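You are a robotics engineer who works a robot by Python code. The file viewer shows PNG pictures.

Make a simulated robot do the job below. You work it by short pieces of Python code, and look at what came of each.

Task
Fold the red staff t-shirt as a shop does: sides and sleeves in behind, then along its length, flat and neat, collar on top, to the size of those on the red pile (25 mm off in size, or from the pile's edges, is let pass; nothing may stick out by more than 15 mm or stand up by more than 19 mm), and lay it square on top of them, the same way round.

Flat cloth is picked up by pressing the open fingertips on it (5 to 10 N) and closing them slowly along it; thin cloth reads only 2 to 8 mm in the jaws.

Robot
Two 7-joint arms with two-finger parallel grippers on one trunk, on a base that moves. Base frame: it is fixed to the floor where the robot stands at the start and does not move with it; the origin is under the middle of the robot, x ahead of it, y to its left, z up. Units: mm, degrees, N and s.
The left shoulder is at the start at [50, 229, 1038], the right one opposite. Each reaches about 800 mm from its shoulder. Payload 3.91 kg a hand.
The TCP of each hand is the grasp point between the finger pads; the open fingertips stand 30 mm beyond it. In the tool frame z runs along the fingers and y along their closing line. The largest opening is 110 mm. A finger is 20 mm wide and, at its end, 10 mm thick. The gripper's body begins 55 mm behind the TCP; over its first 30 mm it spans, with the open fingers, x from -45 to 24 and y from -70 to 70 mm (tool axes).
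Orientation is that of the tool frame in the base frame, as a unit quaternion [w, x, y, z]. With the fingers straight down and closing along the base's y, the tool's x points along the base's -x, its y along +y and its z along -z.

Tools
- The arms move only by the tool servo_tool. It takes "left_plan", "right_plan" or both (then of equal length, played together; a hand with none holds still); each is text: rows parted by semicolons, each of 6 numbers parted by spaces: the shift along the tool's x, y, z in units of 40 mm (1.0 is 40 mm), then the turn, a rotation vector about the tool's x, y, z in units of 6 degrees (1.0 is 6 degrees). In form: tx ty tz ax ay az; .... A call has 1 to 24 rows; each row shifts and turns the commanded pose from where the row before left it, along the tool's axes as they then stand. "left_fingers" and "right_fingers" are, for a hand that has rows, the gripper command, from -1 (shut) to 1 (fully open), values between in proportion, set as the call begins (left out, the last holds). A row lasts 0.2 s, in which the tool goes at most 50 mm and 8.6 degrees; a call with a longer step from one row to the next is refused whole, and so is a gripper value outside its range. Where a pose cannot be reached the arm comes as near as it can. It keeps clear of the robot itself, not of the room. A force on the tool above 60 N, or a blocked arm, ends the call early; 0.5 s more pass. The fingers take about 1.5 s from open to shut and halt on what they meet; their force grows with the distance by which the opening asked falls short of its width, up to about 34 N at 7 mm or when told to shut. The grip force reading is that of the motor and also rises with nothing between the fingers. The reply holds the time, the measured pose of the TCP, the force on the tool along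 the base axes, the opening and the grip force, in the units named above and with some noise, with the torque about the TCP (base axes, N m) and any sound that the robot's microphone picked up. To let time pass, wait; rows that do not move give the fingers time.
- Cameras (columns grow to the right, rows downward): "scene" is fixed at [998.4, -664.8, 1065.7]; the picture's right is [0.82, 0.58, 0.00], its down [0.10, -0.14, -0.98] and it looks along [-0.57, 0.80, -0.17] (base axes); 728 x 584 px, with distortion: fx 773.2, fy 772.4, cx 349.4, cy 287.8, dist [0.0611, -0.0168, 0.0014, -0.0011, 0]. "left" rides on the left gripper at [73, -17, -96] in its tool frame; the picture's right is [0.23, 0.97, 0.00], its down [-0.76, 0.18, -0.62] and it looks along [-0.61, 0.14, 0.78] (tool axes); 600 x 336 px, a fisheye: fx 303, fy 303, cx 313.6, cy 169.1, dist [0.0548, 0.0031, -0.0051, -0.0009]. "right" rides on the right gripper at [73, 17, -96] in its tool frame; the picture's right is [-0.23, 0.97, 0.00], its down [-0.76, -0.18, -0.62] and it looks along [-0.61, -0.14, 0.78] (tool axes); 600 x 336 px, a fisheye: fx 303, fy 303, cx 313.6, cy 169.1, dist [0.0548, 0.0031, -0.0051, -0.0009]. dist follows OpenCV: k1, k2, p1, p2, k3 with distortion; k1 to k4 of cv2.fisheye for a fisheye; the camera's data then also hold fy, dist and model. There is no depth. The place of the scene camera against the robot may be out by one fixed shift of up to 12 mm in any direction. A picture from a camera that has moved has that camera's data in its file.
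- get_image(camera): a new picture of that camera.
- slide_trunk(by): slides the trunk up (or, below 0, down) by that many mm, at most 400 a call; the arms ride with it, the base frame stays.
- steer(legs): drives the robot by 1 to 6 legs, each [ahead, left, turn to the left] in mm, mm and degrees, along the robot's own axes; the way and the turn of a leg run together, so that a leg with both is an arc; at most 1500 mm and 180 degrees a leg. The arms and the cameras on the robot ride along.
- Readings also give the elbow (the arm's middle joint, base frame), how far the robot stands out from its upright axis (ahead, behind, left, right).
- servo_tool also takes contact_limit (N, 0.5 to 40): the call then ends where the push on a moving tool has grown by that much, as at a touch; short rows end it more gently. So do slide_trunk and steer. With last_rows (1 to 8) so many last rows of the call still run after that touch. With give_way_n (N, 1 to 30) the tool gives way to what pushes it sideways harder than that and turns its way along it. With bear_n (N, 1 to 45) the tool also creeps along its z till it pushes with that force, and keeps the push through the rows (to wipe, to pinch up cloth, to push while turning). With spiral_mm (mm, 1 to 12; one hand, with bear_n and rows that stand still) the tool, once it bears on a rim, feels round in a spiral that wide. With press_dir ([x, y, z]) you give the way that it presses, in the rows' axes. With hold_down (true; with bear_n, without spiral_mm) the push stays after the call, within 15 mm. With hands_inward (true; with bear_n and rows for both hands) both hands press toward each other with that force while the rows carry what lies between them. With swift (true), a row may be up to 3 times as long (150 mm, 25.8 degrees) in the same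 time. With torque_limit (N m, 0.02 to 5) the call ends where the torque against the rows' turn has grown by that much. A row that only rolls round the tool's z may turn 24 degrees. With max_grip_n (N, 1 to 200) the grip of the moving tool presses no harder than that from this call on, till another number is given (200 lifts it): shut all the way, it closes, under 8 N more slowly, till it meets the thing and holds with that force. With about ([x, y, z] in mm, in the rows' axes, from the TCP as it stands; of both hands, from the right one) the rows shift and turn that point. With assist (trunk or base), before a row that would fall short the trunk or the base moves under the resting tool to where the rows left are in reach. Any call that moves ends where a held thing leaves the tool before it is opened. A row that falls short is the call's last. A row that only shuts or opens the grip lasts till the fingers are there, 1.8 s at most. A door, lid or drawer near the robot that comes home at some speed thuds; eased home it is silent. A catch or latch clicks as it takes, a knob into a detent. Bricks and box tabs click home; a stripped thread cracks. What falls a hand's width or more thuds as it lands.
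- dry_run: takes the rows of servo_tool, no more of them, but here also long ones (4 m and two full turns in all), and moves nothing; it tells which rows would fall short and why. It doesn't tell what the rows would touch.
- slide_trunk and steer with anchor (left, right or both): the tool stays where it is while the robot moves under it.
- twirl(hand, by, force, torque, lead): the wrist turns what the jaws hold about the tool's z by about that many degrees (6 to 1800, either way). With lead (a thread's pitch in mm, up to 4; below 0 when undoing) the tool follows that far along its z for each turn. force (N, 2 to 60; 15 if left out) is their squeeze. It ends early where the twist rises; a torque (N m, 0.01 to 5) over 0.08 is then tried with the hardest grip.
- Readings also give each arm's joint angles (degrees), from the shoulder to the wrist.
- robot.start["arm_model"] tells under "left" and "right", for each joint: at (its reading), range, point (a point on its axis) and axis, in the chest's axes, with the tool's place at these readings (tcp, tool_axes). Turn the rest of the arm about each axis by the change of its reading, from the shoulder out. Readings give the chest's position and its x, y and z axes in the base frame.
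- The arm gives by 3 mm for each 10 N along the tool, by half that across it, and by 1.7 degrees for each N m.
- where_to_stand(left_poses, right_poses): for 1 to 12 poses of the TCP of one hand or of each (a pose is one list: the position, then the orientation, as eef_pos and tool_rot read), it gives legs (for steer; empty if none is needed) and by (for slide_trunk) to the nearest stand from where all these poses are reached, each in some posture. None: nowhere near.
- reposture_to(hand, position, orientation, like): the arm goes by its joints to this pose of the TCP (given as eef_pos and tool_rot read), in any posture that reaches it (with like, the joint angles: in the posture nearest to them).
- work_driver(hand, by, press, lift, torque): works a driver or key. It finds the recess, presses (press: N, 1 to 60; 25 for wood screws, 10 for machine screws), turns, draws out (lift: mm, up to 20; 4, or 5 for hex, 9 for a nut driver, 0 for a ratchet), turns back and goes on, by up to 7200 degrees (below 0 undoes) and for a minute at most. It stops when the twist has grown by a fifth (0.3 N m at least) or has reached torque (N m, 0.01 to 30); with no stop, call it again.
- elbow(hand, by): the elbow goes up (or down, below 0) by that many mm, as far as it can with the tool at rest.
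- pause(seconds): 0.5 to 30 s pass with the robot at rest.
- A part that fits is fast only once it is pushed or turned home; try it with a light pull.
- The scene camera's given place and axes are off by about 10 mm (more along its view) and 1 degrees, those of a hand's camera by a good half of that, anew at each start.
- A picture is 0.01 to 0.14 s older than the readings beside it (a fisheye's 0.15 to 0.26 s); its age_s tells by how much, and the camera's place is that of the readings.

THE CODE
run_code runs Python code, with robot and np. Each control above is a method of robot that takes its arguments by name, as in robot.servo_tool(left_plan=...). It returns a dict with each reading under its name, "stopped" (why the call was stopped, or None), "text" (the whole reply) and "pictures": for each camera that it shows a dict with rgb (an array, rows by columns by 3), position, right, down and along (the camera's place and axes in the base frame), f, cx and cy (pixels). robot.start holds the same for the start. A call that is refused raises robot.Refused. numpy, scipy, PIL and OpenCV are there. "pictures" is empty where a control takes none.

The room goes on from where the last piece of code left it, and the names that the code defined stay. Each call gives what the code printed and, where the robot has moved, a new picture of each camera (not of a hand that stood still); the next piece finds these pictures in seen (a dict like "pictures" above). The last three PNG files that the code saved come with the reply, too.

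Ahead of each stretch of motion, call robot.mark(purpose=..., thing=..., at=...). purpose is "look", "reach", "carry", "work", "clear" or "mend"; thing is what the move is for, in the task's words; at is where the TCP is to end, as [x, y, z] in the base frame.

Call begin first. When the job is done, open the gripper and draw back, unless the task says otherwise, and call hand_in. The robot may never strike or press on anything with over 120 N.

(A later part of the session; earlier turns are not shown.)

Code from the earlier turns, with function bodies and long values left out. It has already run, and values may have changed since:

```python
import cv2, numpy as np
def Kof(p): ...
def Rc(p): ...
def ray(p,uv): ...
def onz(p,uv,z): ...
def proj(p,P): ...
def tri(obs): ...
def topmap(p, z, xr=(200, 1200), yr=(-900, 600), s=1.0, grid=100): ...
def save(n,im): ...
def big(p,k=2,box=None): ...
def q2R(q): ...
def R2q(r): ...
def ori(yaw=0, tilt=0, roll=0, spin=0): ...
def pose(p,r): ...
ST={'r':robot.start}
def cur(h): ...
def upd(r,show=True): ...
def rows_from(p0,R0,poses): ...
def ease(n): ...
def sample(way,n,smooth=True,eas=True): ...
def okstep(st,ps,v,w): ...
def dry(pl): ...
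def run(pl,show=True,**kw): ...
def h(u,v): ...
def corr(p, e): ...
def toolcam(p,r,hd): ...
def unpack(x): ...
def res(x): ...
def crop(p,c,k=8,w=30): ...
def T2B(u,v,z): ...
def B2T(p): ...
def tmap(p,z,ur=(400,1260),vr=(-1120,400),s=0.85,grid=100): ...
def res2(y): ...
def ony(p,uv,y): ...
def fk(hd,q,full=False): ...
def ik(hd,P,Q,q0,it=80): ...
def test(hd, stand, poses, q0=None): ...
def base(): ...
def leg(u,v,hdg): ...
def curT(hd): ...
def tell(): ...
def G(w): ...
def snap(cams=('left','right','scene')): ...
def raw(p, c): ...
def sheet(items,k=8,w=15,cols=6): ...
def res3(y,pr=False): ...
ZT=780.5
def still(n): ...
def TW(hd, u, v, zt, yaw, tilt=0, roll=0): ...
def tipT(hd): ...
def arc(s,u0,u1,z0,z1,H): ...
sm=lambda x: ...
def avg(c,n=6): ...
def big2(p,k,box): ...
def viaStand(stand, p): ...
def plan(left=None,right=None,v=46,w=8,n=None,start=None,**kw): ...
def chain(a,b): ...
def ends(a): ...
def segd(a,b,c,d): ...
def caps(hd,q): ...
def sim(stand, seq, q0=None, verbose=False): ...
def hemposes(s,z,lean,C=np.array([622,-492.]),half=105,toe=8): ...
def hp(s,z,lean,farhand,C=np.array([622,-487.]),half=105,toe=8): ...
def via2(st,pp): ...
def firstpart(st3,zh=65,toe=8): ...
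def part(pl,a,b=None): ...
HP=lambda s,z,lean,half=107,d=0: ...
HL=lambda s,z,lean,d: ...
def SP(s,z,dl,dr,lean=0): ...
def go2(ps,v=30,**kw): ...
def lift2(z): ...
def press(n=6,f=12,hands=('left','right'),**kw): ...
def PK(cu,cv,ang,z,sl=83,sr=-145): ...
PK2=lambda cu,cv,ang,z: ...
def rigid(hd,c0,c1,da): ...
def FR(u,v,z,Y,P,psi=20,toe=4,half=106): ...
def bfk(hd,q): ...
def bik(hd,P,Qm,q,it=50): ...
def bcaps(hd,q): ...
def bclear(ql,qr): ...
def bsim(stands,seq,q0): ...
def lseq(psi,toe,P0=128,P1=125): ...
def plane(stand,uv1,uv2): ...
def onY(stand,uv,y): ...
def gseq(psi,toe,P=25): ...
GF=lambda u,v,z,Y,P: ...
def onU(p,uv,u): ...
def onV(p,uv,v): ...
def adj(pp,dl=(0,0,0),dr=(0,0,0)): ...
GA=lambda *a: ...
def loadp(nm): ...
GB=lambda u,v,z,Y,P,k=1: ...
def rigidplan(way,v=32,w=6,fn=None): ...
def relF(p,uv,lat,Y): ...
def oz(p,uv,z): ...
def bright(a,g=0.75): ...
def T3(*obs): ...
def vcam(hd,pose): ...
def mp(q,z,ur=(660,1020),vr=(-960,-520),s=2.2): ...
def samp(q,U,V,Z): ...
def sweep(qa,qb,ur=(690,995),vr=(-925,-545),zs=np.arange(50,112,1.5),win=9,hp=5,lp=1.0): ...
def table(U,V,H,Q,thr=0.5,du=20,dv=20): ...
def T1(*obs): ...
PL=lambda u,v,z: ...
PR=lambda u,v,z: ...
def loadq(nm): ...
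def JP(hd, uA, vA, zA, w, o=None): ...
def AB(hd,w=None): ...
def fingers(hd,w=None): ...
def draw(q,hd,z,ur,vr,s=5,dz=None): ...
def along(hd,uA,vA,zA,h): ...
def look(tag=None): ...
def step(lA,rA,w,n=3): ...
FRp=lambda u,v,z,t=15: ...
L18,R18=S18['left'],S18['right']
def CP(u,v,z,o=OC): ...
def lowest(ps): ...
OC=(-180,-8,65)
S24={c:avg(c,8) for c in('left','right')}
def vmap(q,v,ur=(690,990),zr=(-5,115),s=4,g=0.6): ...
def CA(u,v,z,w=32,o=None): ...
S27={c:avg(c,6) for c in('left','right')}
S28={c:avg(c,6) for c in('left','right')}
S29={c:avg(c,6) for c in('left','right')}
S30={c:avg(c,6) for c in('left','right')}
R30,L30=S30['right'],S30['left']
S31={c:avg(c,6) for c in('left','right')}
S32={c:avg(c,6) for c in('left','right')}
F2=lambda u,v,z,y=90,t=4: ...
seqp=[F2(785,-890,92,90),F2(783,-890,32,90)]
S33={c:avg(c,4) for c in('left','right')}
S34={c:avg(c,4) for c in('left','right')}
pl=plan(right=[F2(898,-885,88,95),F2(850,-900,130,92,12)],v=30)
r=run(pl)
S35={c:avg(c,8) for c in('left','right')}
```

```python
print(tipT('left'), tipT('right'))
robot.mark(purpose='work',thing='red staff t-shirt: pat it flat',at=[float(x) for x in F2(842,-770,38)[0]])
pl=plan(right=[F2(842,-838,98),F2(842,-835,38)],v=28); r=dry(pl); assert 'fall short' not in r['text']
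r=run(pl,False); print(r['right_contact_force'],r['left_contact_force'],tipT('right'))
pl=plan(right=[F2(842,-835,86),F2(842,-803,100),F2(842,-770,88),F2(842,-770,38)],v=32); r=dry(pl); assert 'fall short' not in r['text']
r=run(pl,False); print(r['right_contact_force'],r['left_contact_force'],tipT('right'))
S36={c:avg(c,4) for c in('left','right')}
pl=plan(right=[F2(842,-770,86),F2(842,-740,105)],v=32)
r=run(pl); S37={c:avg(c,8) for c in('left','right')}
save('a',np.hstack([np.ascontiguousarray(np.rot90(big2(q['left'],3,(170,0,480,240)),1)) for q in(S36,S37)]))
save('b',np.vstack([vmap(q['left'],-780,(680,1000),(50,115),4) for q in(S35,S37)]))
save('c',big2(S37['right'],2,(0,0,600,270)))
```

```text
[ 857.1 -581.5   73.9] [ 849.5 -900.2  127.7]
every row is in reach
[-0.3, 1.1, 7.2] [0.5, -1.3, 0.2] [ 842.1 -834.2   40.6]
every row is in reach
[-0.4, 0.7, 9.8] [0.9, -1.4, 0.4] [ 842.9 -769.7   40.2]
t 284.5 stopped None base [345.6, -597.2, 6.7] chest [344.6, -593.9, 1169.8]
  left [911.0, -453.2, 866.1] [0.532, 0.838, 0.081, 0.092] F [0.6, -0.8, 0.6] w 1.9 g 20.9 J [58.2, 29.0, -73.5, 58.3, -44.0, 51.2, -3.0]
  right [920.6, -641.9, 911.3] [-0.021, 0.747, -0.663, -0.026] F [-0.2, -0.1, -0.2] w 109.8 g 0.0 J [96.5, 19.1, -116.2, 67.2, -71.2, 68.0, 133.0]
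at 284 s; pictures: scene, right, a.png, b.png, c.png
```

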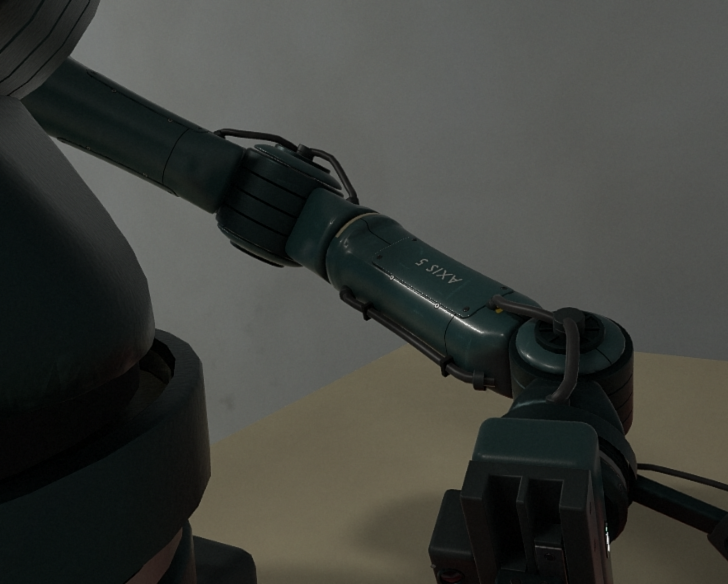

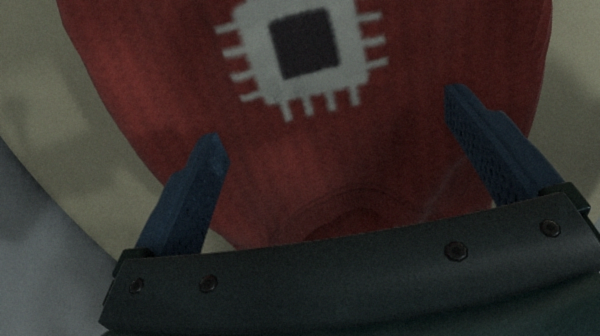

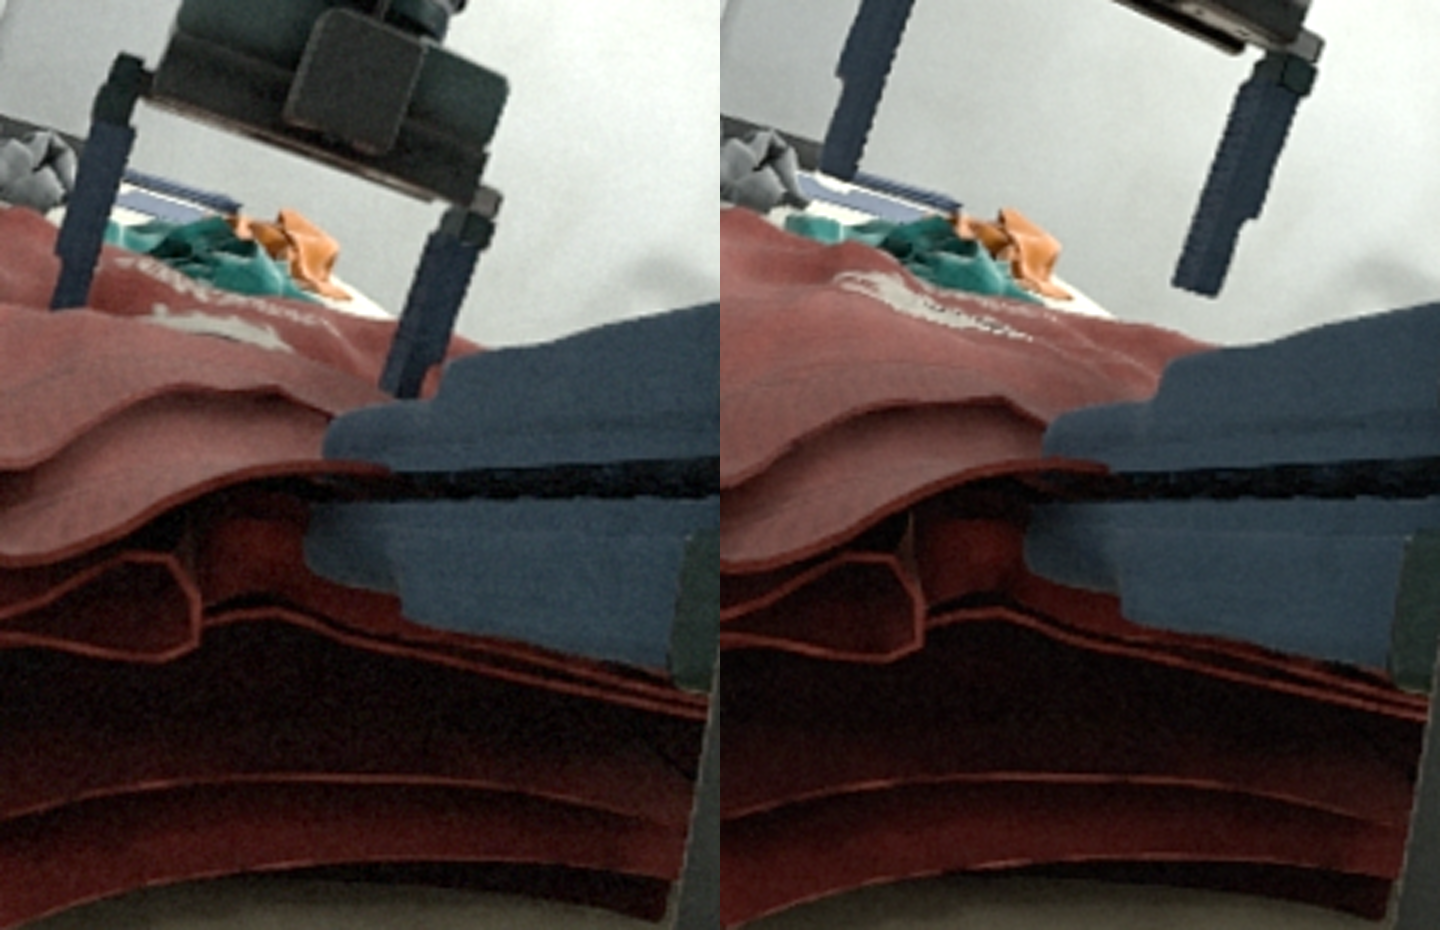

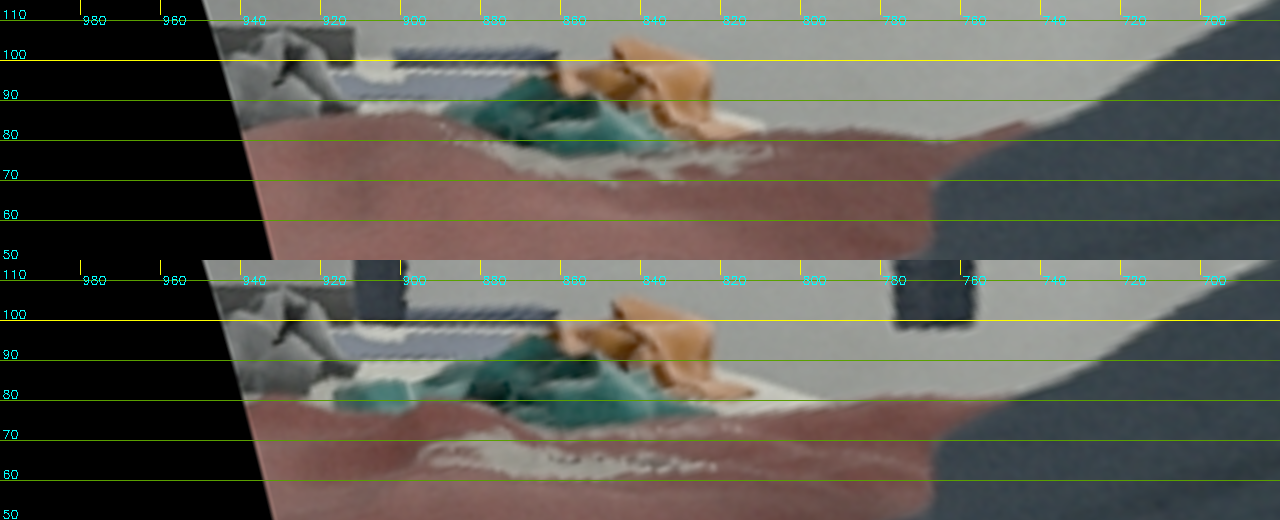

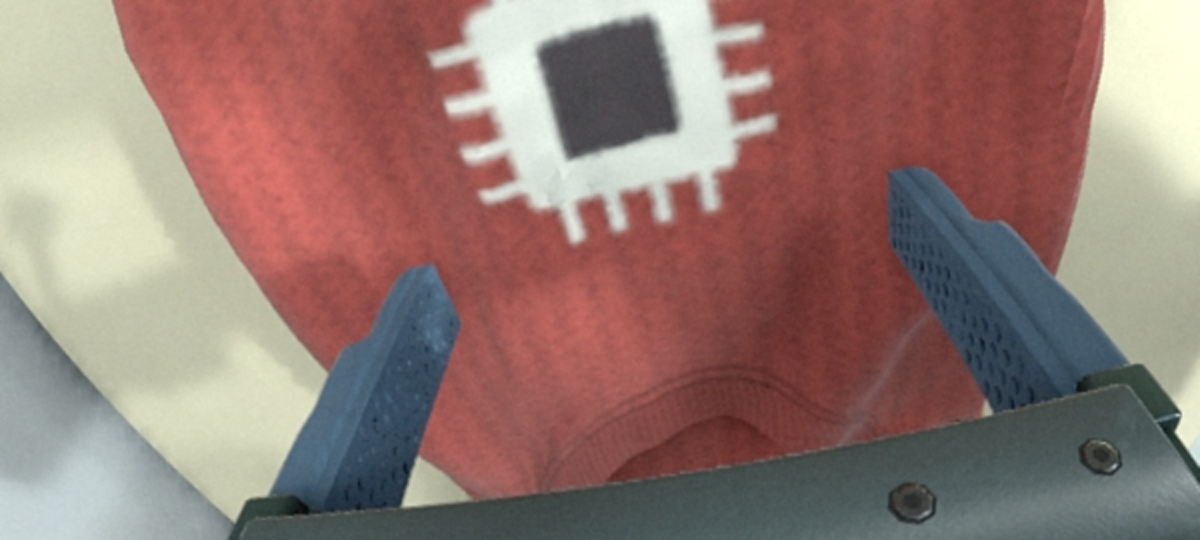

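```python
print(tipT('left'), tipT('right'))
def rc(x,y): return ((929-y)/3+170,x/3)
print('hem peak',T1((S27['left'],rc(333,628)),(S28['left'],rc(315,630)),(S29['left'],rc(290,605)),(S30['left'],rc(270,604))))
print('flap corner',T1((S27['left'],rc(268,650)),(S28['left'],rc(240,648)),(S29['left'],rc(215,625)),(S30['left'],rc(200,620))))
L37=S37['left']
pts=np.array([rc(270,607),rc(360,645),rc(480,670),rc(600,695),rc(700,720),rc(230,620)])
for z in(42,48,54): print(z,oz(L37,pts,z).tolist())
print('wall top',[np.round(onV(L37,np.array([rc(250,520)]),v),1).tolist() for v in(-595,-605,-615,-630)])
```

```text
[ 857.3 -581.5   74.1] [ 841.  -741.1   99.4]
hem peak ([866.8, -589.5, 52.0], [[-5.4, 0.9], [0.9, -2.2], [0.2, 0.4], [3.6, 0.9]])
flap corner ([882.7, -568.7, 58.4], [[-7.1, -1.5], [-0.4, -1.4], [1.9, 1.8], [4.3, 0.8]])
42 [[861.7, -605.5, 42.0], [846.3, -595.7, 42.0], [822.6, -591.7, 42.0], [796.7, -586.6, 42.0], [774.2, -579.6, 42.0], [870.6, -598.1, 42.0]]
48 [[865.6, -593.6, 48.0], [851.5, -584.5, 48.0], [829.6, -580.9, 48.0], [805.9, -576.2, 48.0], [785.2, -569.8, 48.0], [873.7, -586.8, 48.0]]
54 [[869.5, -581.7, 54.0], [856.6, -573.4, 54.0], [836.7, -570.1, 54.0], [815.0, -565.9, 54.0], [796.1, -560.0, 54.0], [876.9, -575.5, 54.0]]
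wall top [[872.8, -595.0, 62.4], [870.1, -605.0, 58.5], [867.4, -615.0, 54.6], [863.4, -630.0, 48.7]]
at 284 s; pictures: none, as the robot has not moved
```

```python
pl=plan(right=[F2(842,-708,88),F2(842,-705,41)],v=28); r=dry(pl); assert 'fall short' not in r['text']
r=run(pl,False); print(r['right_contact_force'],r['left_contact_force'],tipT('right'))
O2=(-180,-8,58)
robot.mark(purpose='mend',thing='ruck in the hem of the red staff t-shirt',at=[float(x) for x in CP(861,-580,51,O2)[0]])
way=[CP(864,-592,81,OC),CP(867,-607,77,O2),CP(867,-604,54,O2),CP(865,-593,48,O2),CP(861,-580,50,O2)]
print([lowest(x).tolist() for x in way])
pl=plan(left=way,v=10); r=dry(pl); assert 'fall short' not in r['text']
r=run(pl)
S38={c:avg(c,8) for c in('left','right')}
print(tipT('left'))
save('a',np.ascontiguousarray(np.rot90(big2(S38['left'],4,(150,0,480,240)),1)))
save('b',vmap(S38['left'],-569))
```

```text
every row is in reach
[-0.3, 0.5, 4.7] [0.4, -1.0, 0.4] [ 841.9 -704.3   43. ]
[[808.0, -492.0, 49.0], [811.0, -504.0, 58.0], [811.0, -501.0, 35.0], [809.0, -490.0, 29.0], [805.0, -477.0, 31.0]]
every row is in reach
t 289.5 stopped None base [345.6, -597.2, 6.7] chest [344.2, -593.8, 1169.5]
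  left [914.5, -453.4, 845.3] [0.48, 0.869, 0.085, 0.086] F [0.7, -1.2, 1.2] w 1.9 g 20.7 J [60.6, 27.6, -78.1, 56.9, -49.0, 49.3, 1.3]
  right [917.1, -604.9, 854.2] [-0.024, 0.747, -0.664, -0.026] F [-0.1, 0.5, 3.7] w 109.8 g 0.1 J [90.4, 11.5, -118.8, 59.7, -71.1, 62.8, 133.5]
[ 860.6 -580.3   50.1]
at 294 s; pictures: scene, right, left, a.png, b.png
```

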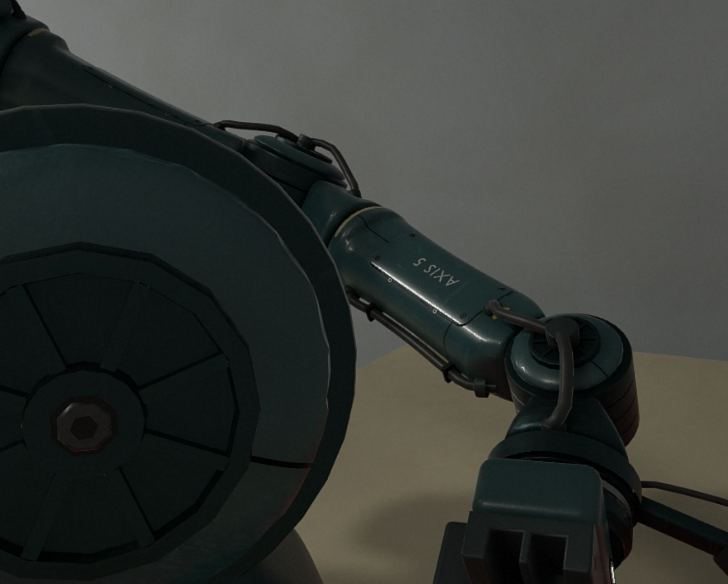

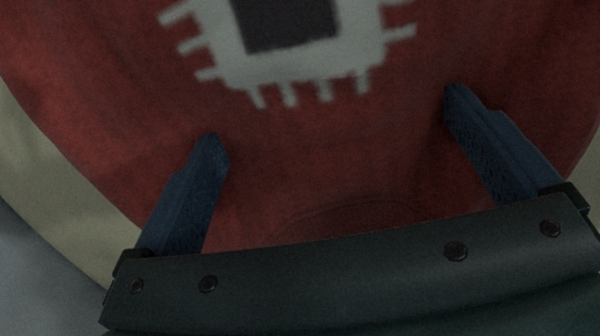

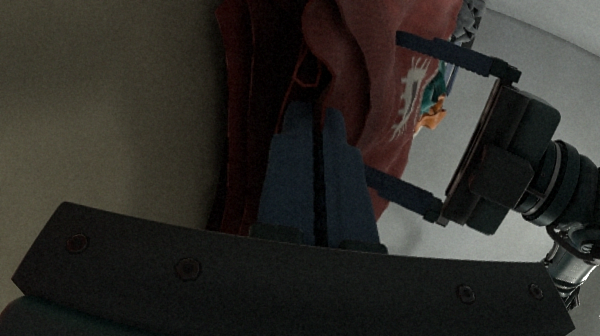

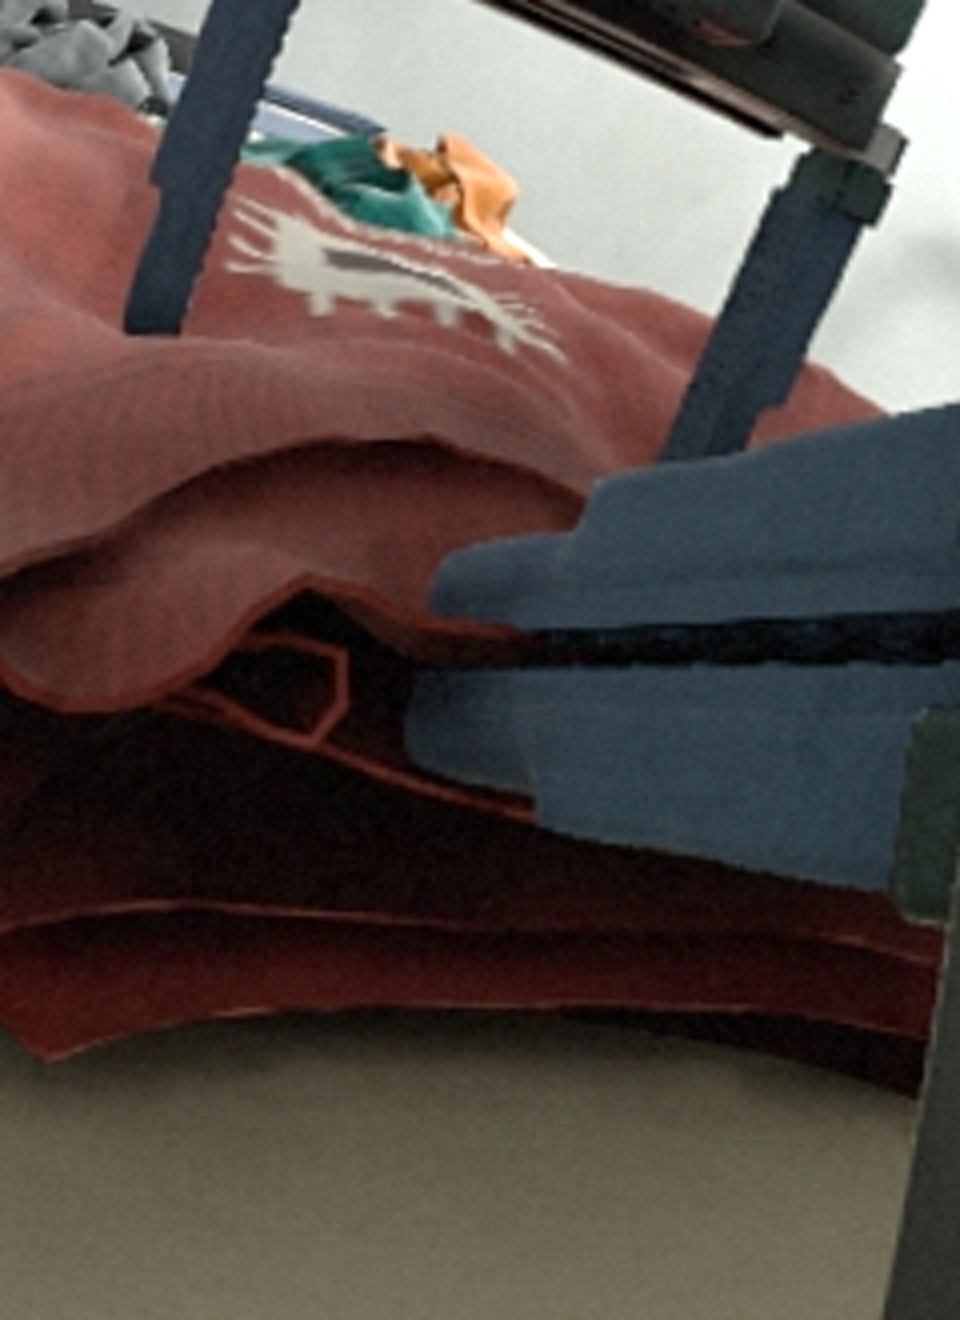

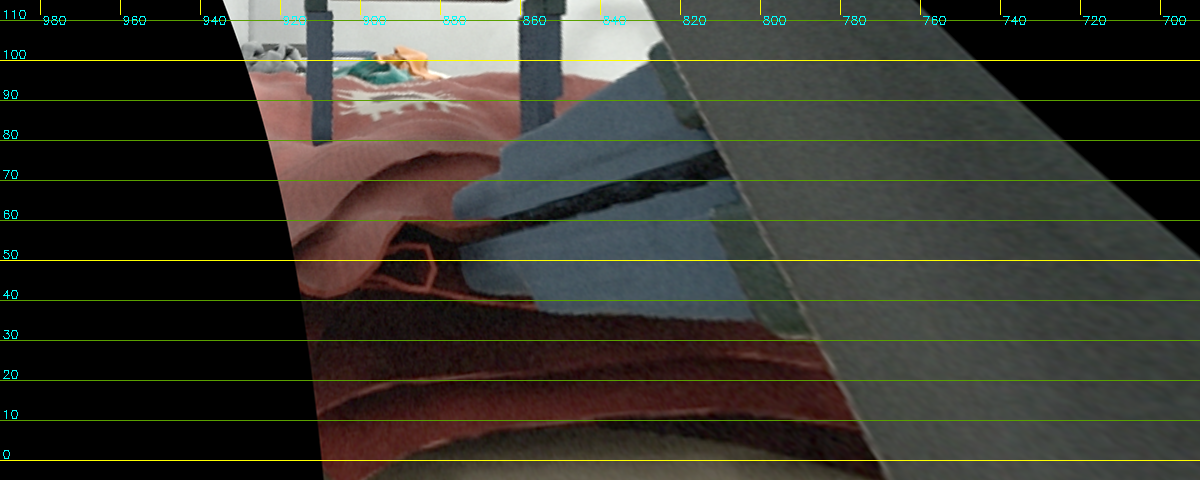

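```python
robot.mark(purpose='clear',thing='collar of the red staff t-shirt',at=[float(x) for x in CP(850,-530,80,O2)[0]])
r=run(plan(left=[CP(860,-580,62,O2)],n=3),False,left_fingers=G(18),max_grip_n=200)
pl=plan(left=[CP(858,-560,66,O2),CP(850,-528,82,O2)],v=16); r=dry(pl); assert 'fall short' not in r['text']
r=run(pl)
S39={c:avg(c,8) for c in('left','right')}
save('a',np.ascontiguousarray(np.rot90(big2(S39['left'],4,(150,0,480,240)),1)))
ER,MG,CL,QS=bsim([tuple(base())+(1170,)],[(cur('left'),cur('right')),(cur('left'),TW('right',900,-760,120,135,-8,-8)),(cur('left'),TW('right',955,-765,40,180,-24)),(cur('left'),TW('right',955,-705,40,180,-24)),(TW('left',722,-645,40,-180,0),TW('right',722,-818,40,180,0))],{hd:ST['r'][hd+'_joint angles'] for hd in('left','right')})
print(np.round(ER[:,0],1),np.round(MG[:,0]),np.round(CL[:,0]),np.round(QS[:,0]).astype(int))
```

```text
every row is in reach
t 296.5 stopped None base [345.6, -597.2, 6.7] chest [344.2, -593.7, 1169.5]
  left [897.9, -402.9, 877.3] [0.479, 0.869, 0.083, 0.09] F [0.3, -0.5, 0.6] w 17.9 g 0.1 J [61.9, 37.1, -77.0, 65.2, -48.5, 51.8, 3.0]
  right [917.1, -605.0, 854.2] [-0.024, 0.747, -0.664, -0.025] F [0.0, 0.2, 3.5] w 109.8 g 0.0 J [90.4, 11.5, -118.8, 59.7, -71.1, 62.8, 133.5]
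[0. 0. 0. 0. 0.] [24. 25. 19. 16. 32.] [177. 222. 213. 156.  29.] [[  61   38  -76   66  -49   52    3   83   13 -103   59  -86   71  136]
 [  61   38  -75   66  -50   53    3   90   19 -101   62  -93   72   90]
 [  61   38  -75   66  -50   53    3   80   15 -102   51 -106   54   45]
 [  60   38  -74   66  -50   53    4   79    6 -100   44 -108   56   47]
 [  84    9 -107   83  -94   72   76   81   43 -101  101 -100   74   60]]
at 301 s; pictures: scene, left, a.png
```

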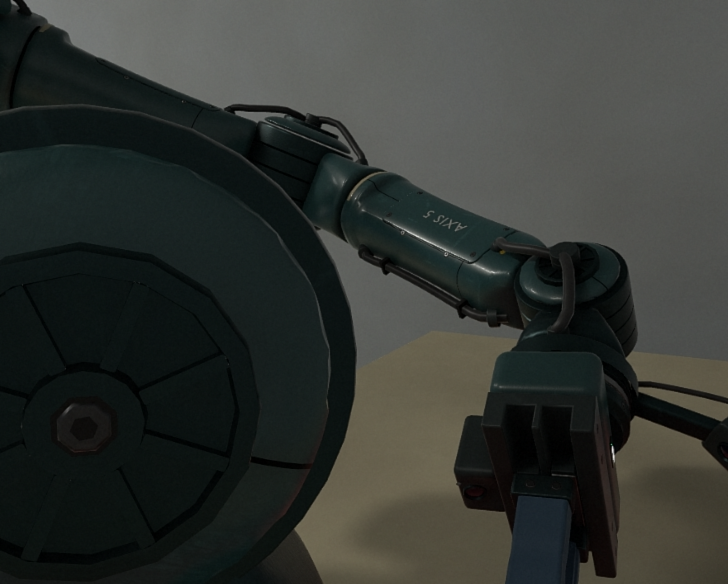

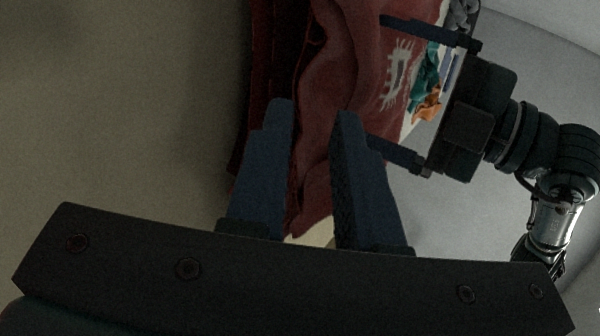

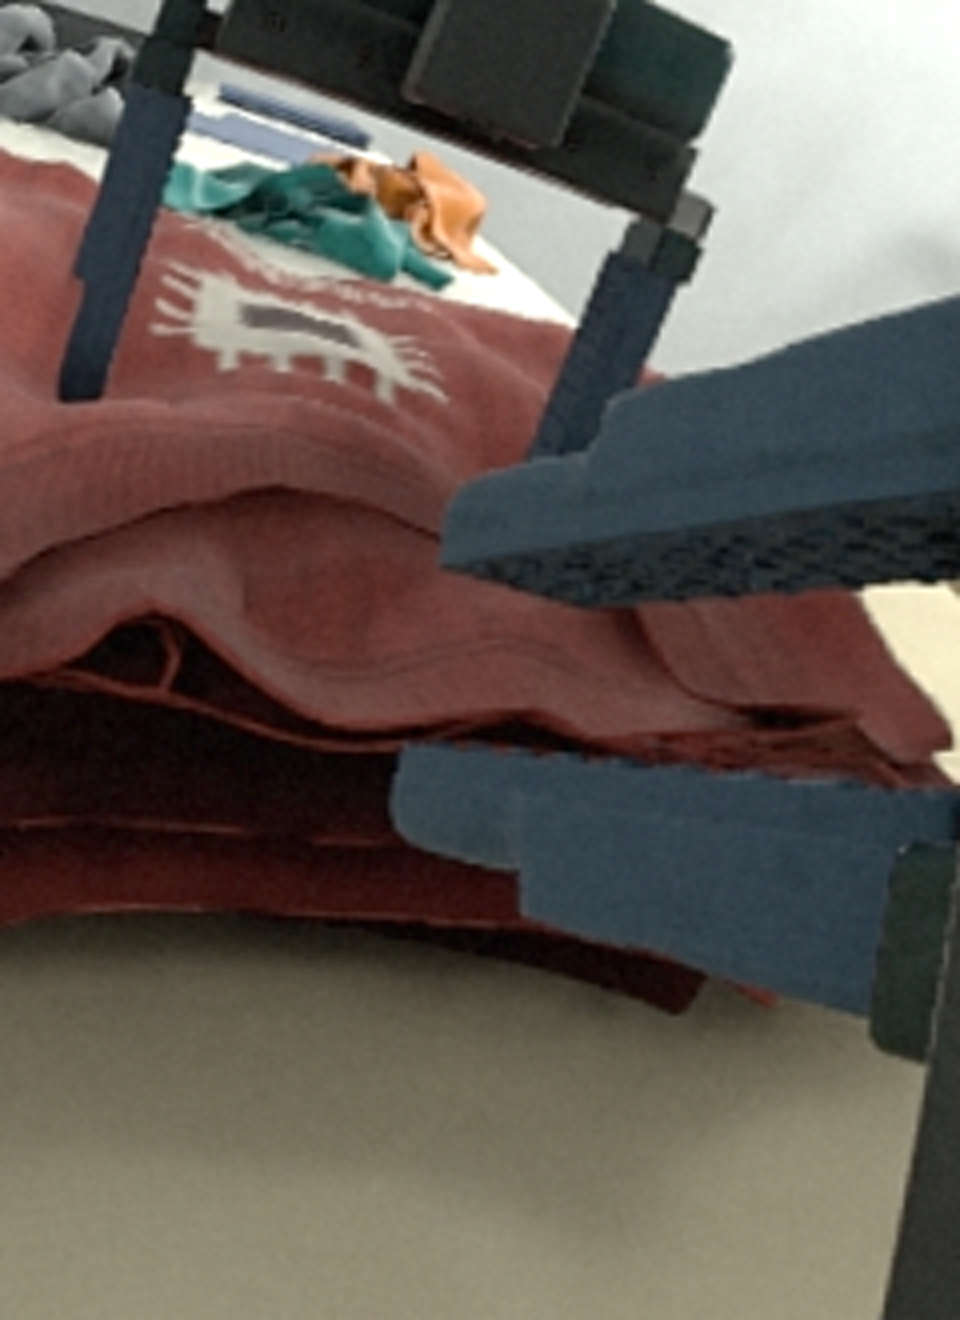

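```python
FS=lambda v,z,u=955: TW('right',u,v,z,180,-24)
robot.mark(purpose='reach',thing='sides and collar of the red staff t-shirt (to pat them flat)',at=[float(x) for x in FS(-770,130)[0]])
pl=plan(left=[TW('left',845,-535,140,-135,-3,28),TW('left',842,-575,175,-90,0)],right=[F2(842,-705,95),TW('right',890,-745,135,135,-8,-8),FS(-775,135,945)],v=40)
r=dry(pl); assert 'fall short' not in r['text']
ER,MG,CL,QS=bsim([tuple(base())+(1170,)],list(zip(pl['left'][1],pl['right'][1])),{hd:ST['r'][hd+'_joint angles'] for hd in('left','right')}); print(np.round(CL[:,0])); assert CL.min()>15
r=run(pl,left_fingers=1)
S40={c:avg(c,8) for c in('left','right')}
L40,R40=S40['left'],S40['right']
save('a',np.vstack([big2(L40,2,(0,0,600,280)),big2(R40,2,(0,0,600,270))]))
save('b',np.array(tmap(L40,ZT+55,(680,1000),(-720,-520),3.2,20)))
print(np.round(B2T(L40['position'])-[0,0,ZT]),np.round(B2T(R40['position'])-[0,0,ZT]))
```

```text
every row is in reach
[175. 169. 161. 155. 150. 144. 137. 130. 124. 118. 113. 109. 106. 104. 104.]
t 305.0 stopped None base [345.6, -597.2, 6.7] chest [344.8, -593.8, 1170.7]
  left [903.1, -475.0, 984.2] [-0.005, 0.665, 0.747, -0.004] F [0.6, -0.5, -0.6] w 109.8 g 0.0 J [101.9, 7.7, -112.9, 58.9, -68.1, 79.0, 136.3]
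  right [1015.7, -664.4, 943.1] [-0.012, 0.977, 0.055, 0.206] F [-0.4, 0.0, 0.2] w 109.8 g 0.1 J [98.2, 19.8, -117.4, 63.7, -89.7, 54.5, 48.0]
[ 830. -507.  296.] [ 960. -788.  281.]
at 305 s; pictures: scene, right, left, a.png, b.png
```

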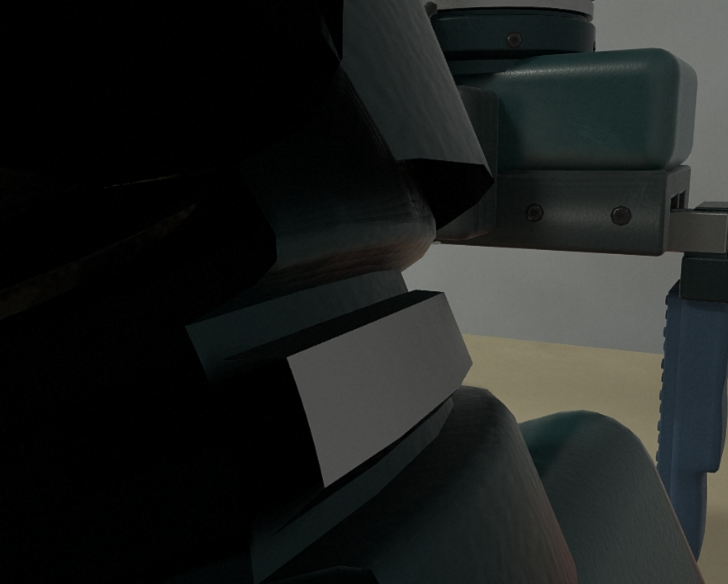

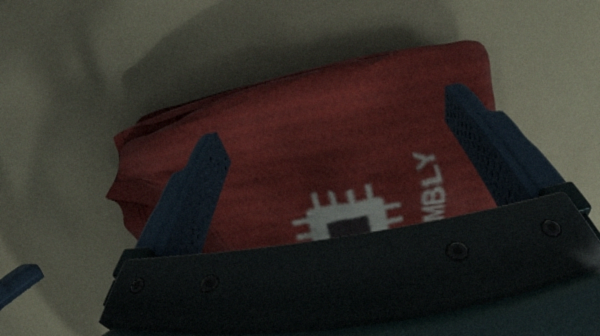

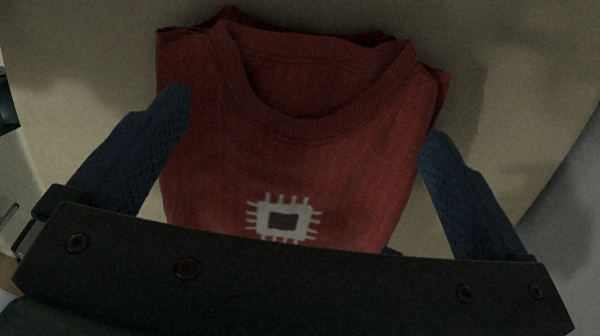

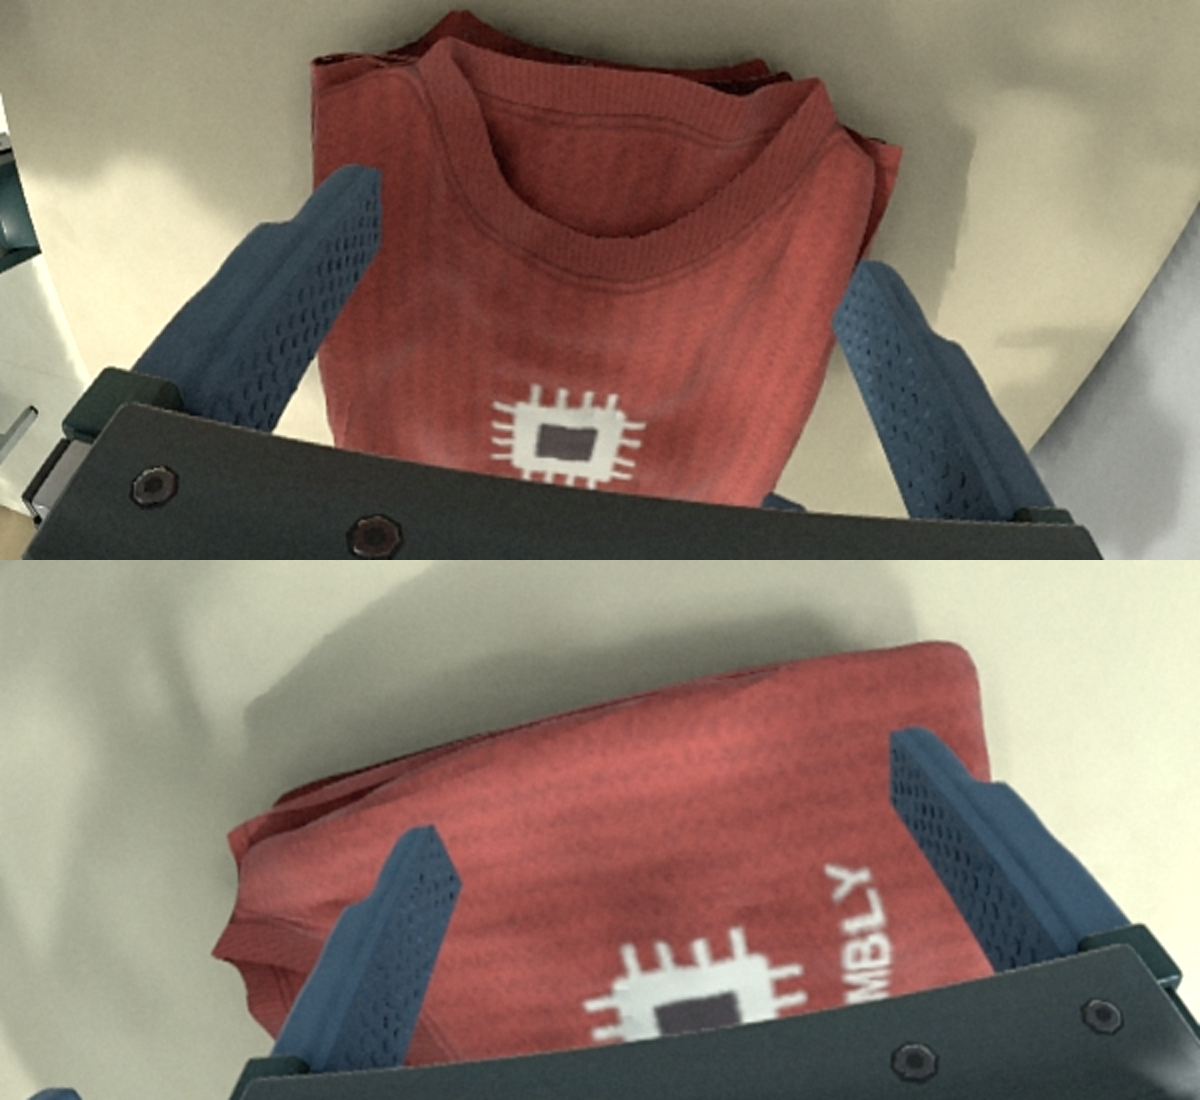

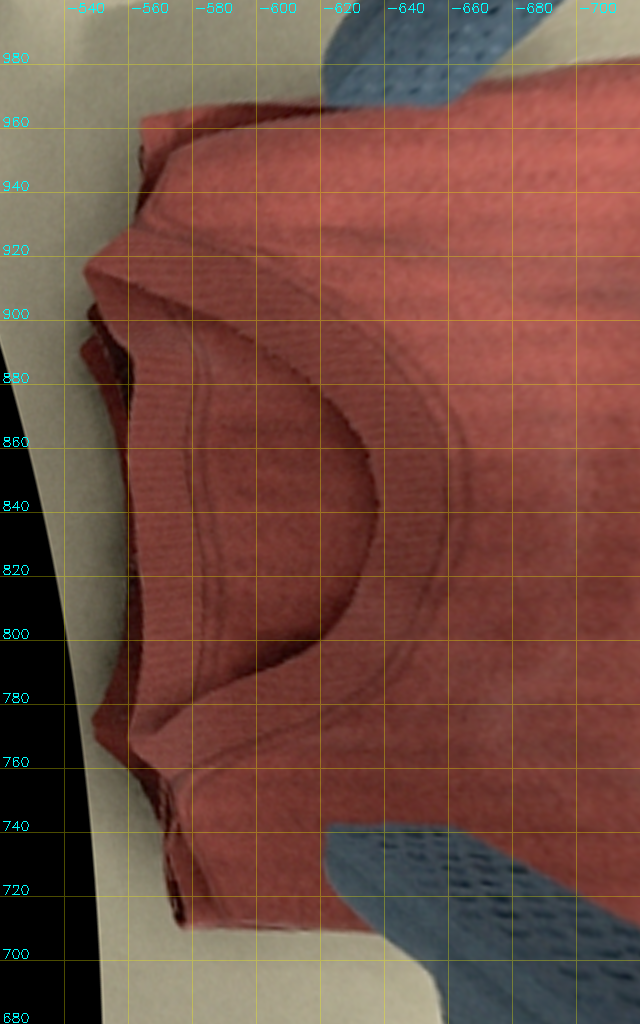

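```python
save('c',np.array(tmap(R40,ZT+70,(840,1020),(-940,-530),2.6,20)))
robot.mark(purpose='work',thing='far side of the red staff t-shirt: pat it flat',at=[float(x) for x in FS(-705,37,961)[0]])
pl=plan(right=[FS(-768,92,965),FS(-768,37,966)],v=30); r=dry(pl); assert 'fall short' not in r['text']
r=run(pl,False); print(r['right_contact_force'],tipT('right'))
S41={'right':avg('right',3)}
pl=plan(right=[FS(-768,84,965),FS(-736,98,962),FS(-705,86,961),FS(-705,37,962)],v=32); r=dry(pl); assert 'fall short' not in r['text']
r=run(pl,False); print(r['right_contact_force'],tipT('right'))
S42={'right':avg('right',3)}
pl=plan(right=[FS(-705,84,961),FS(-735,135,935)],v=32)
r=run(pl); S43={c:avg(c,8) for c in('left','right')}
save('a',np.vstack([big2(q['right'],1.8,(0,0,600,265)) for q in(S41,S42,S43)]))
save('b',np.vstack([big2(L40,2,(0,0,600,265)),big2(S43['left'],2,(0,0,600,265))]))
```

```text
every row is in reach
[0.3, 0.1, 5.8] [ 967.3 -767.7   40.3]
every row is in reach
[-0.8, 0.0, 7.5] [ 962.2 -705.2   38.4]
t 310.8 stopped None base [345.6, -597.2, 6.7] chest [344.6, -593.7, 1171.4]
  left [903.1, -474.9, 983.8] [-0.004, 0.666, 0.746, -0.004] F [0.5, -0.4, -0.4] w 109.8 g 0.1 J [101.8, 7.8, -112.9, 59.1, -68.2, 78.8, 136.2]
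  right [1000.9, -624.5, 939.9] [-0.01, 0.977, 0.058, 0.204] F [-0.2, 0.3, 0.0] w 109.8 g 0.1 J [98.4, 15.0, -118.3, 64.1, -90.3, 55.0, 53.1]
at 311 s; pictures: scene, right, c.png, a.png, b.png
```

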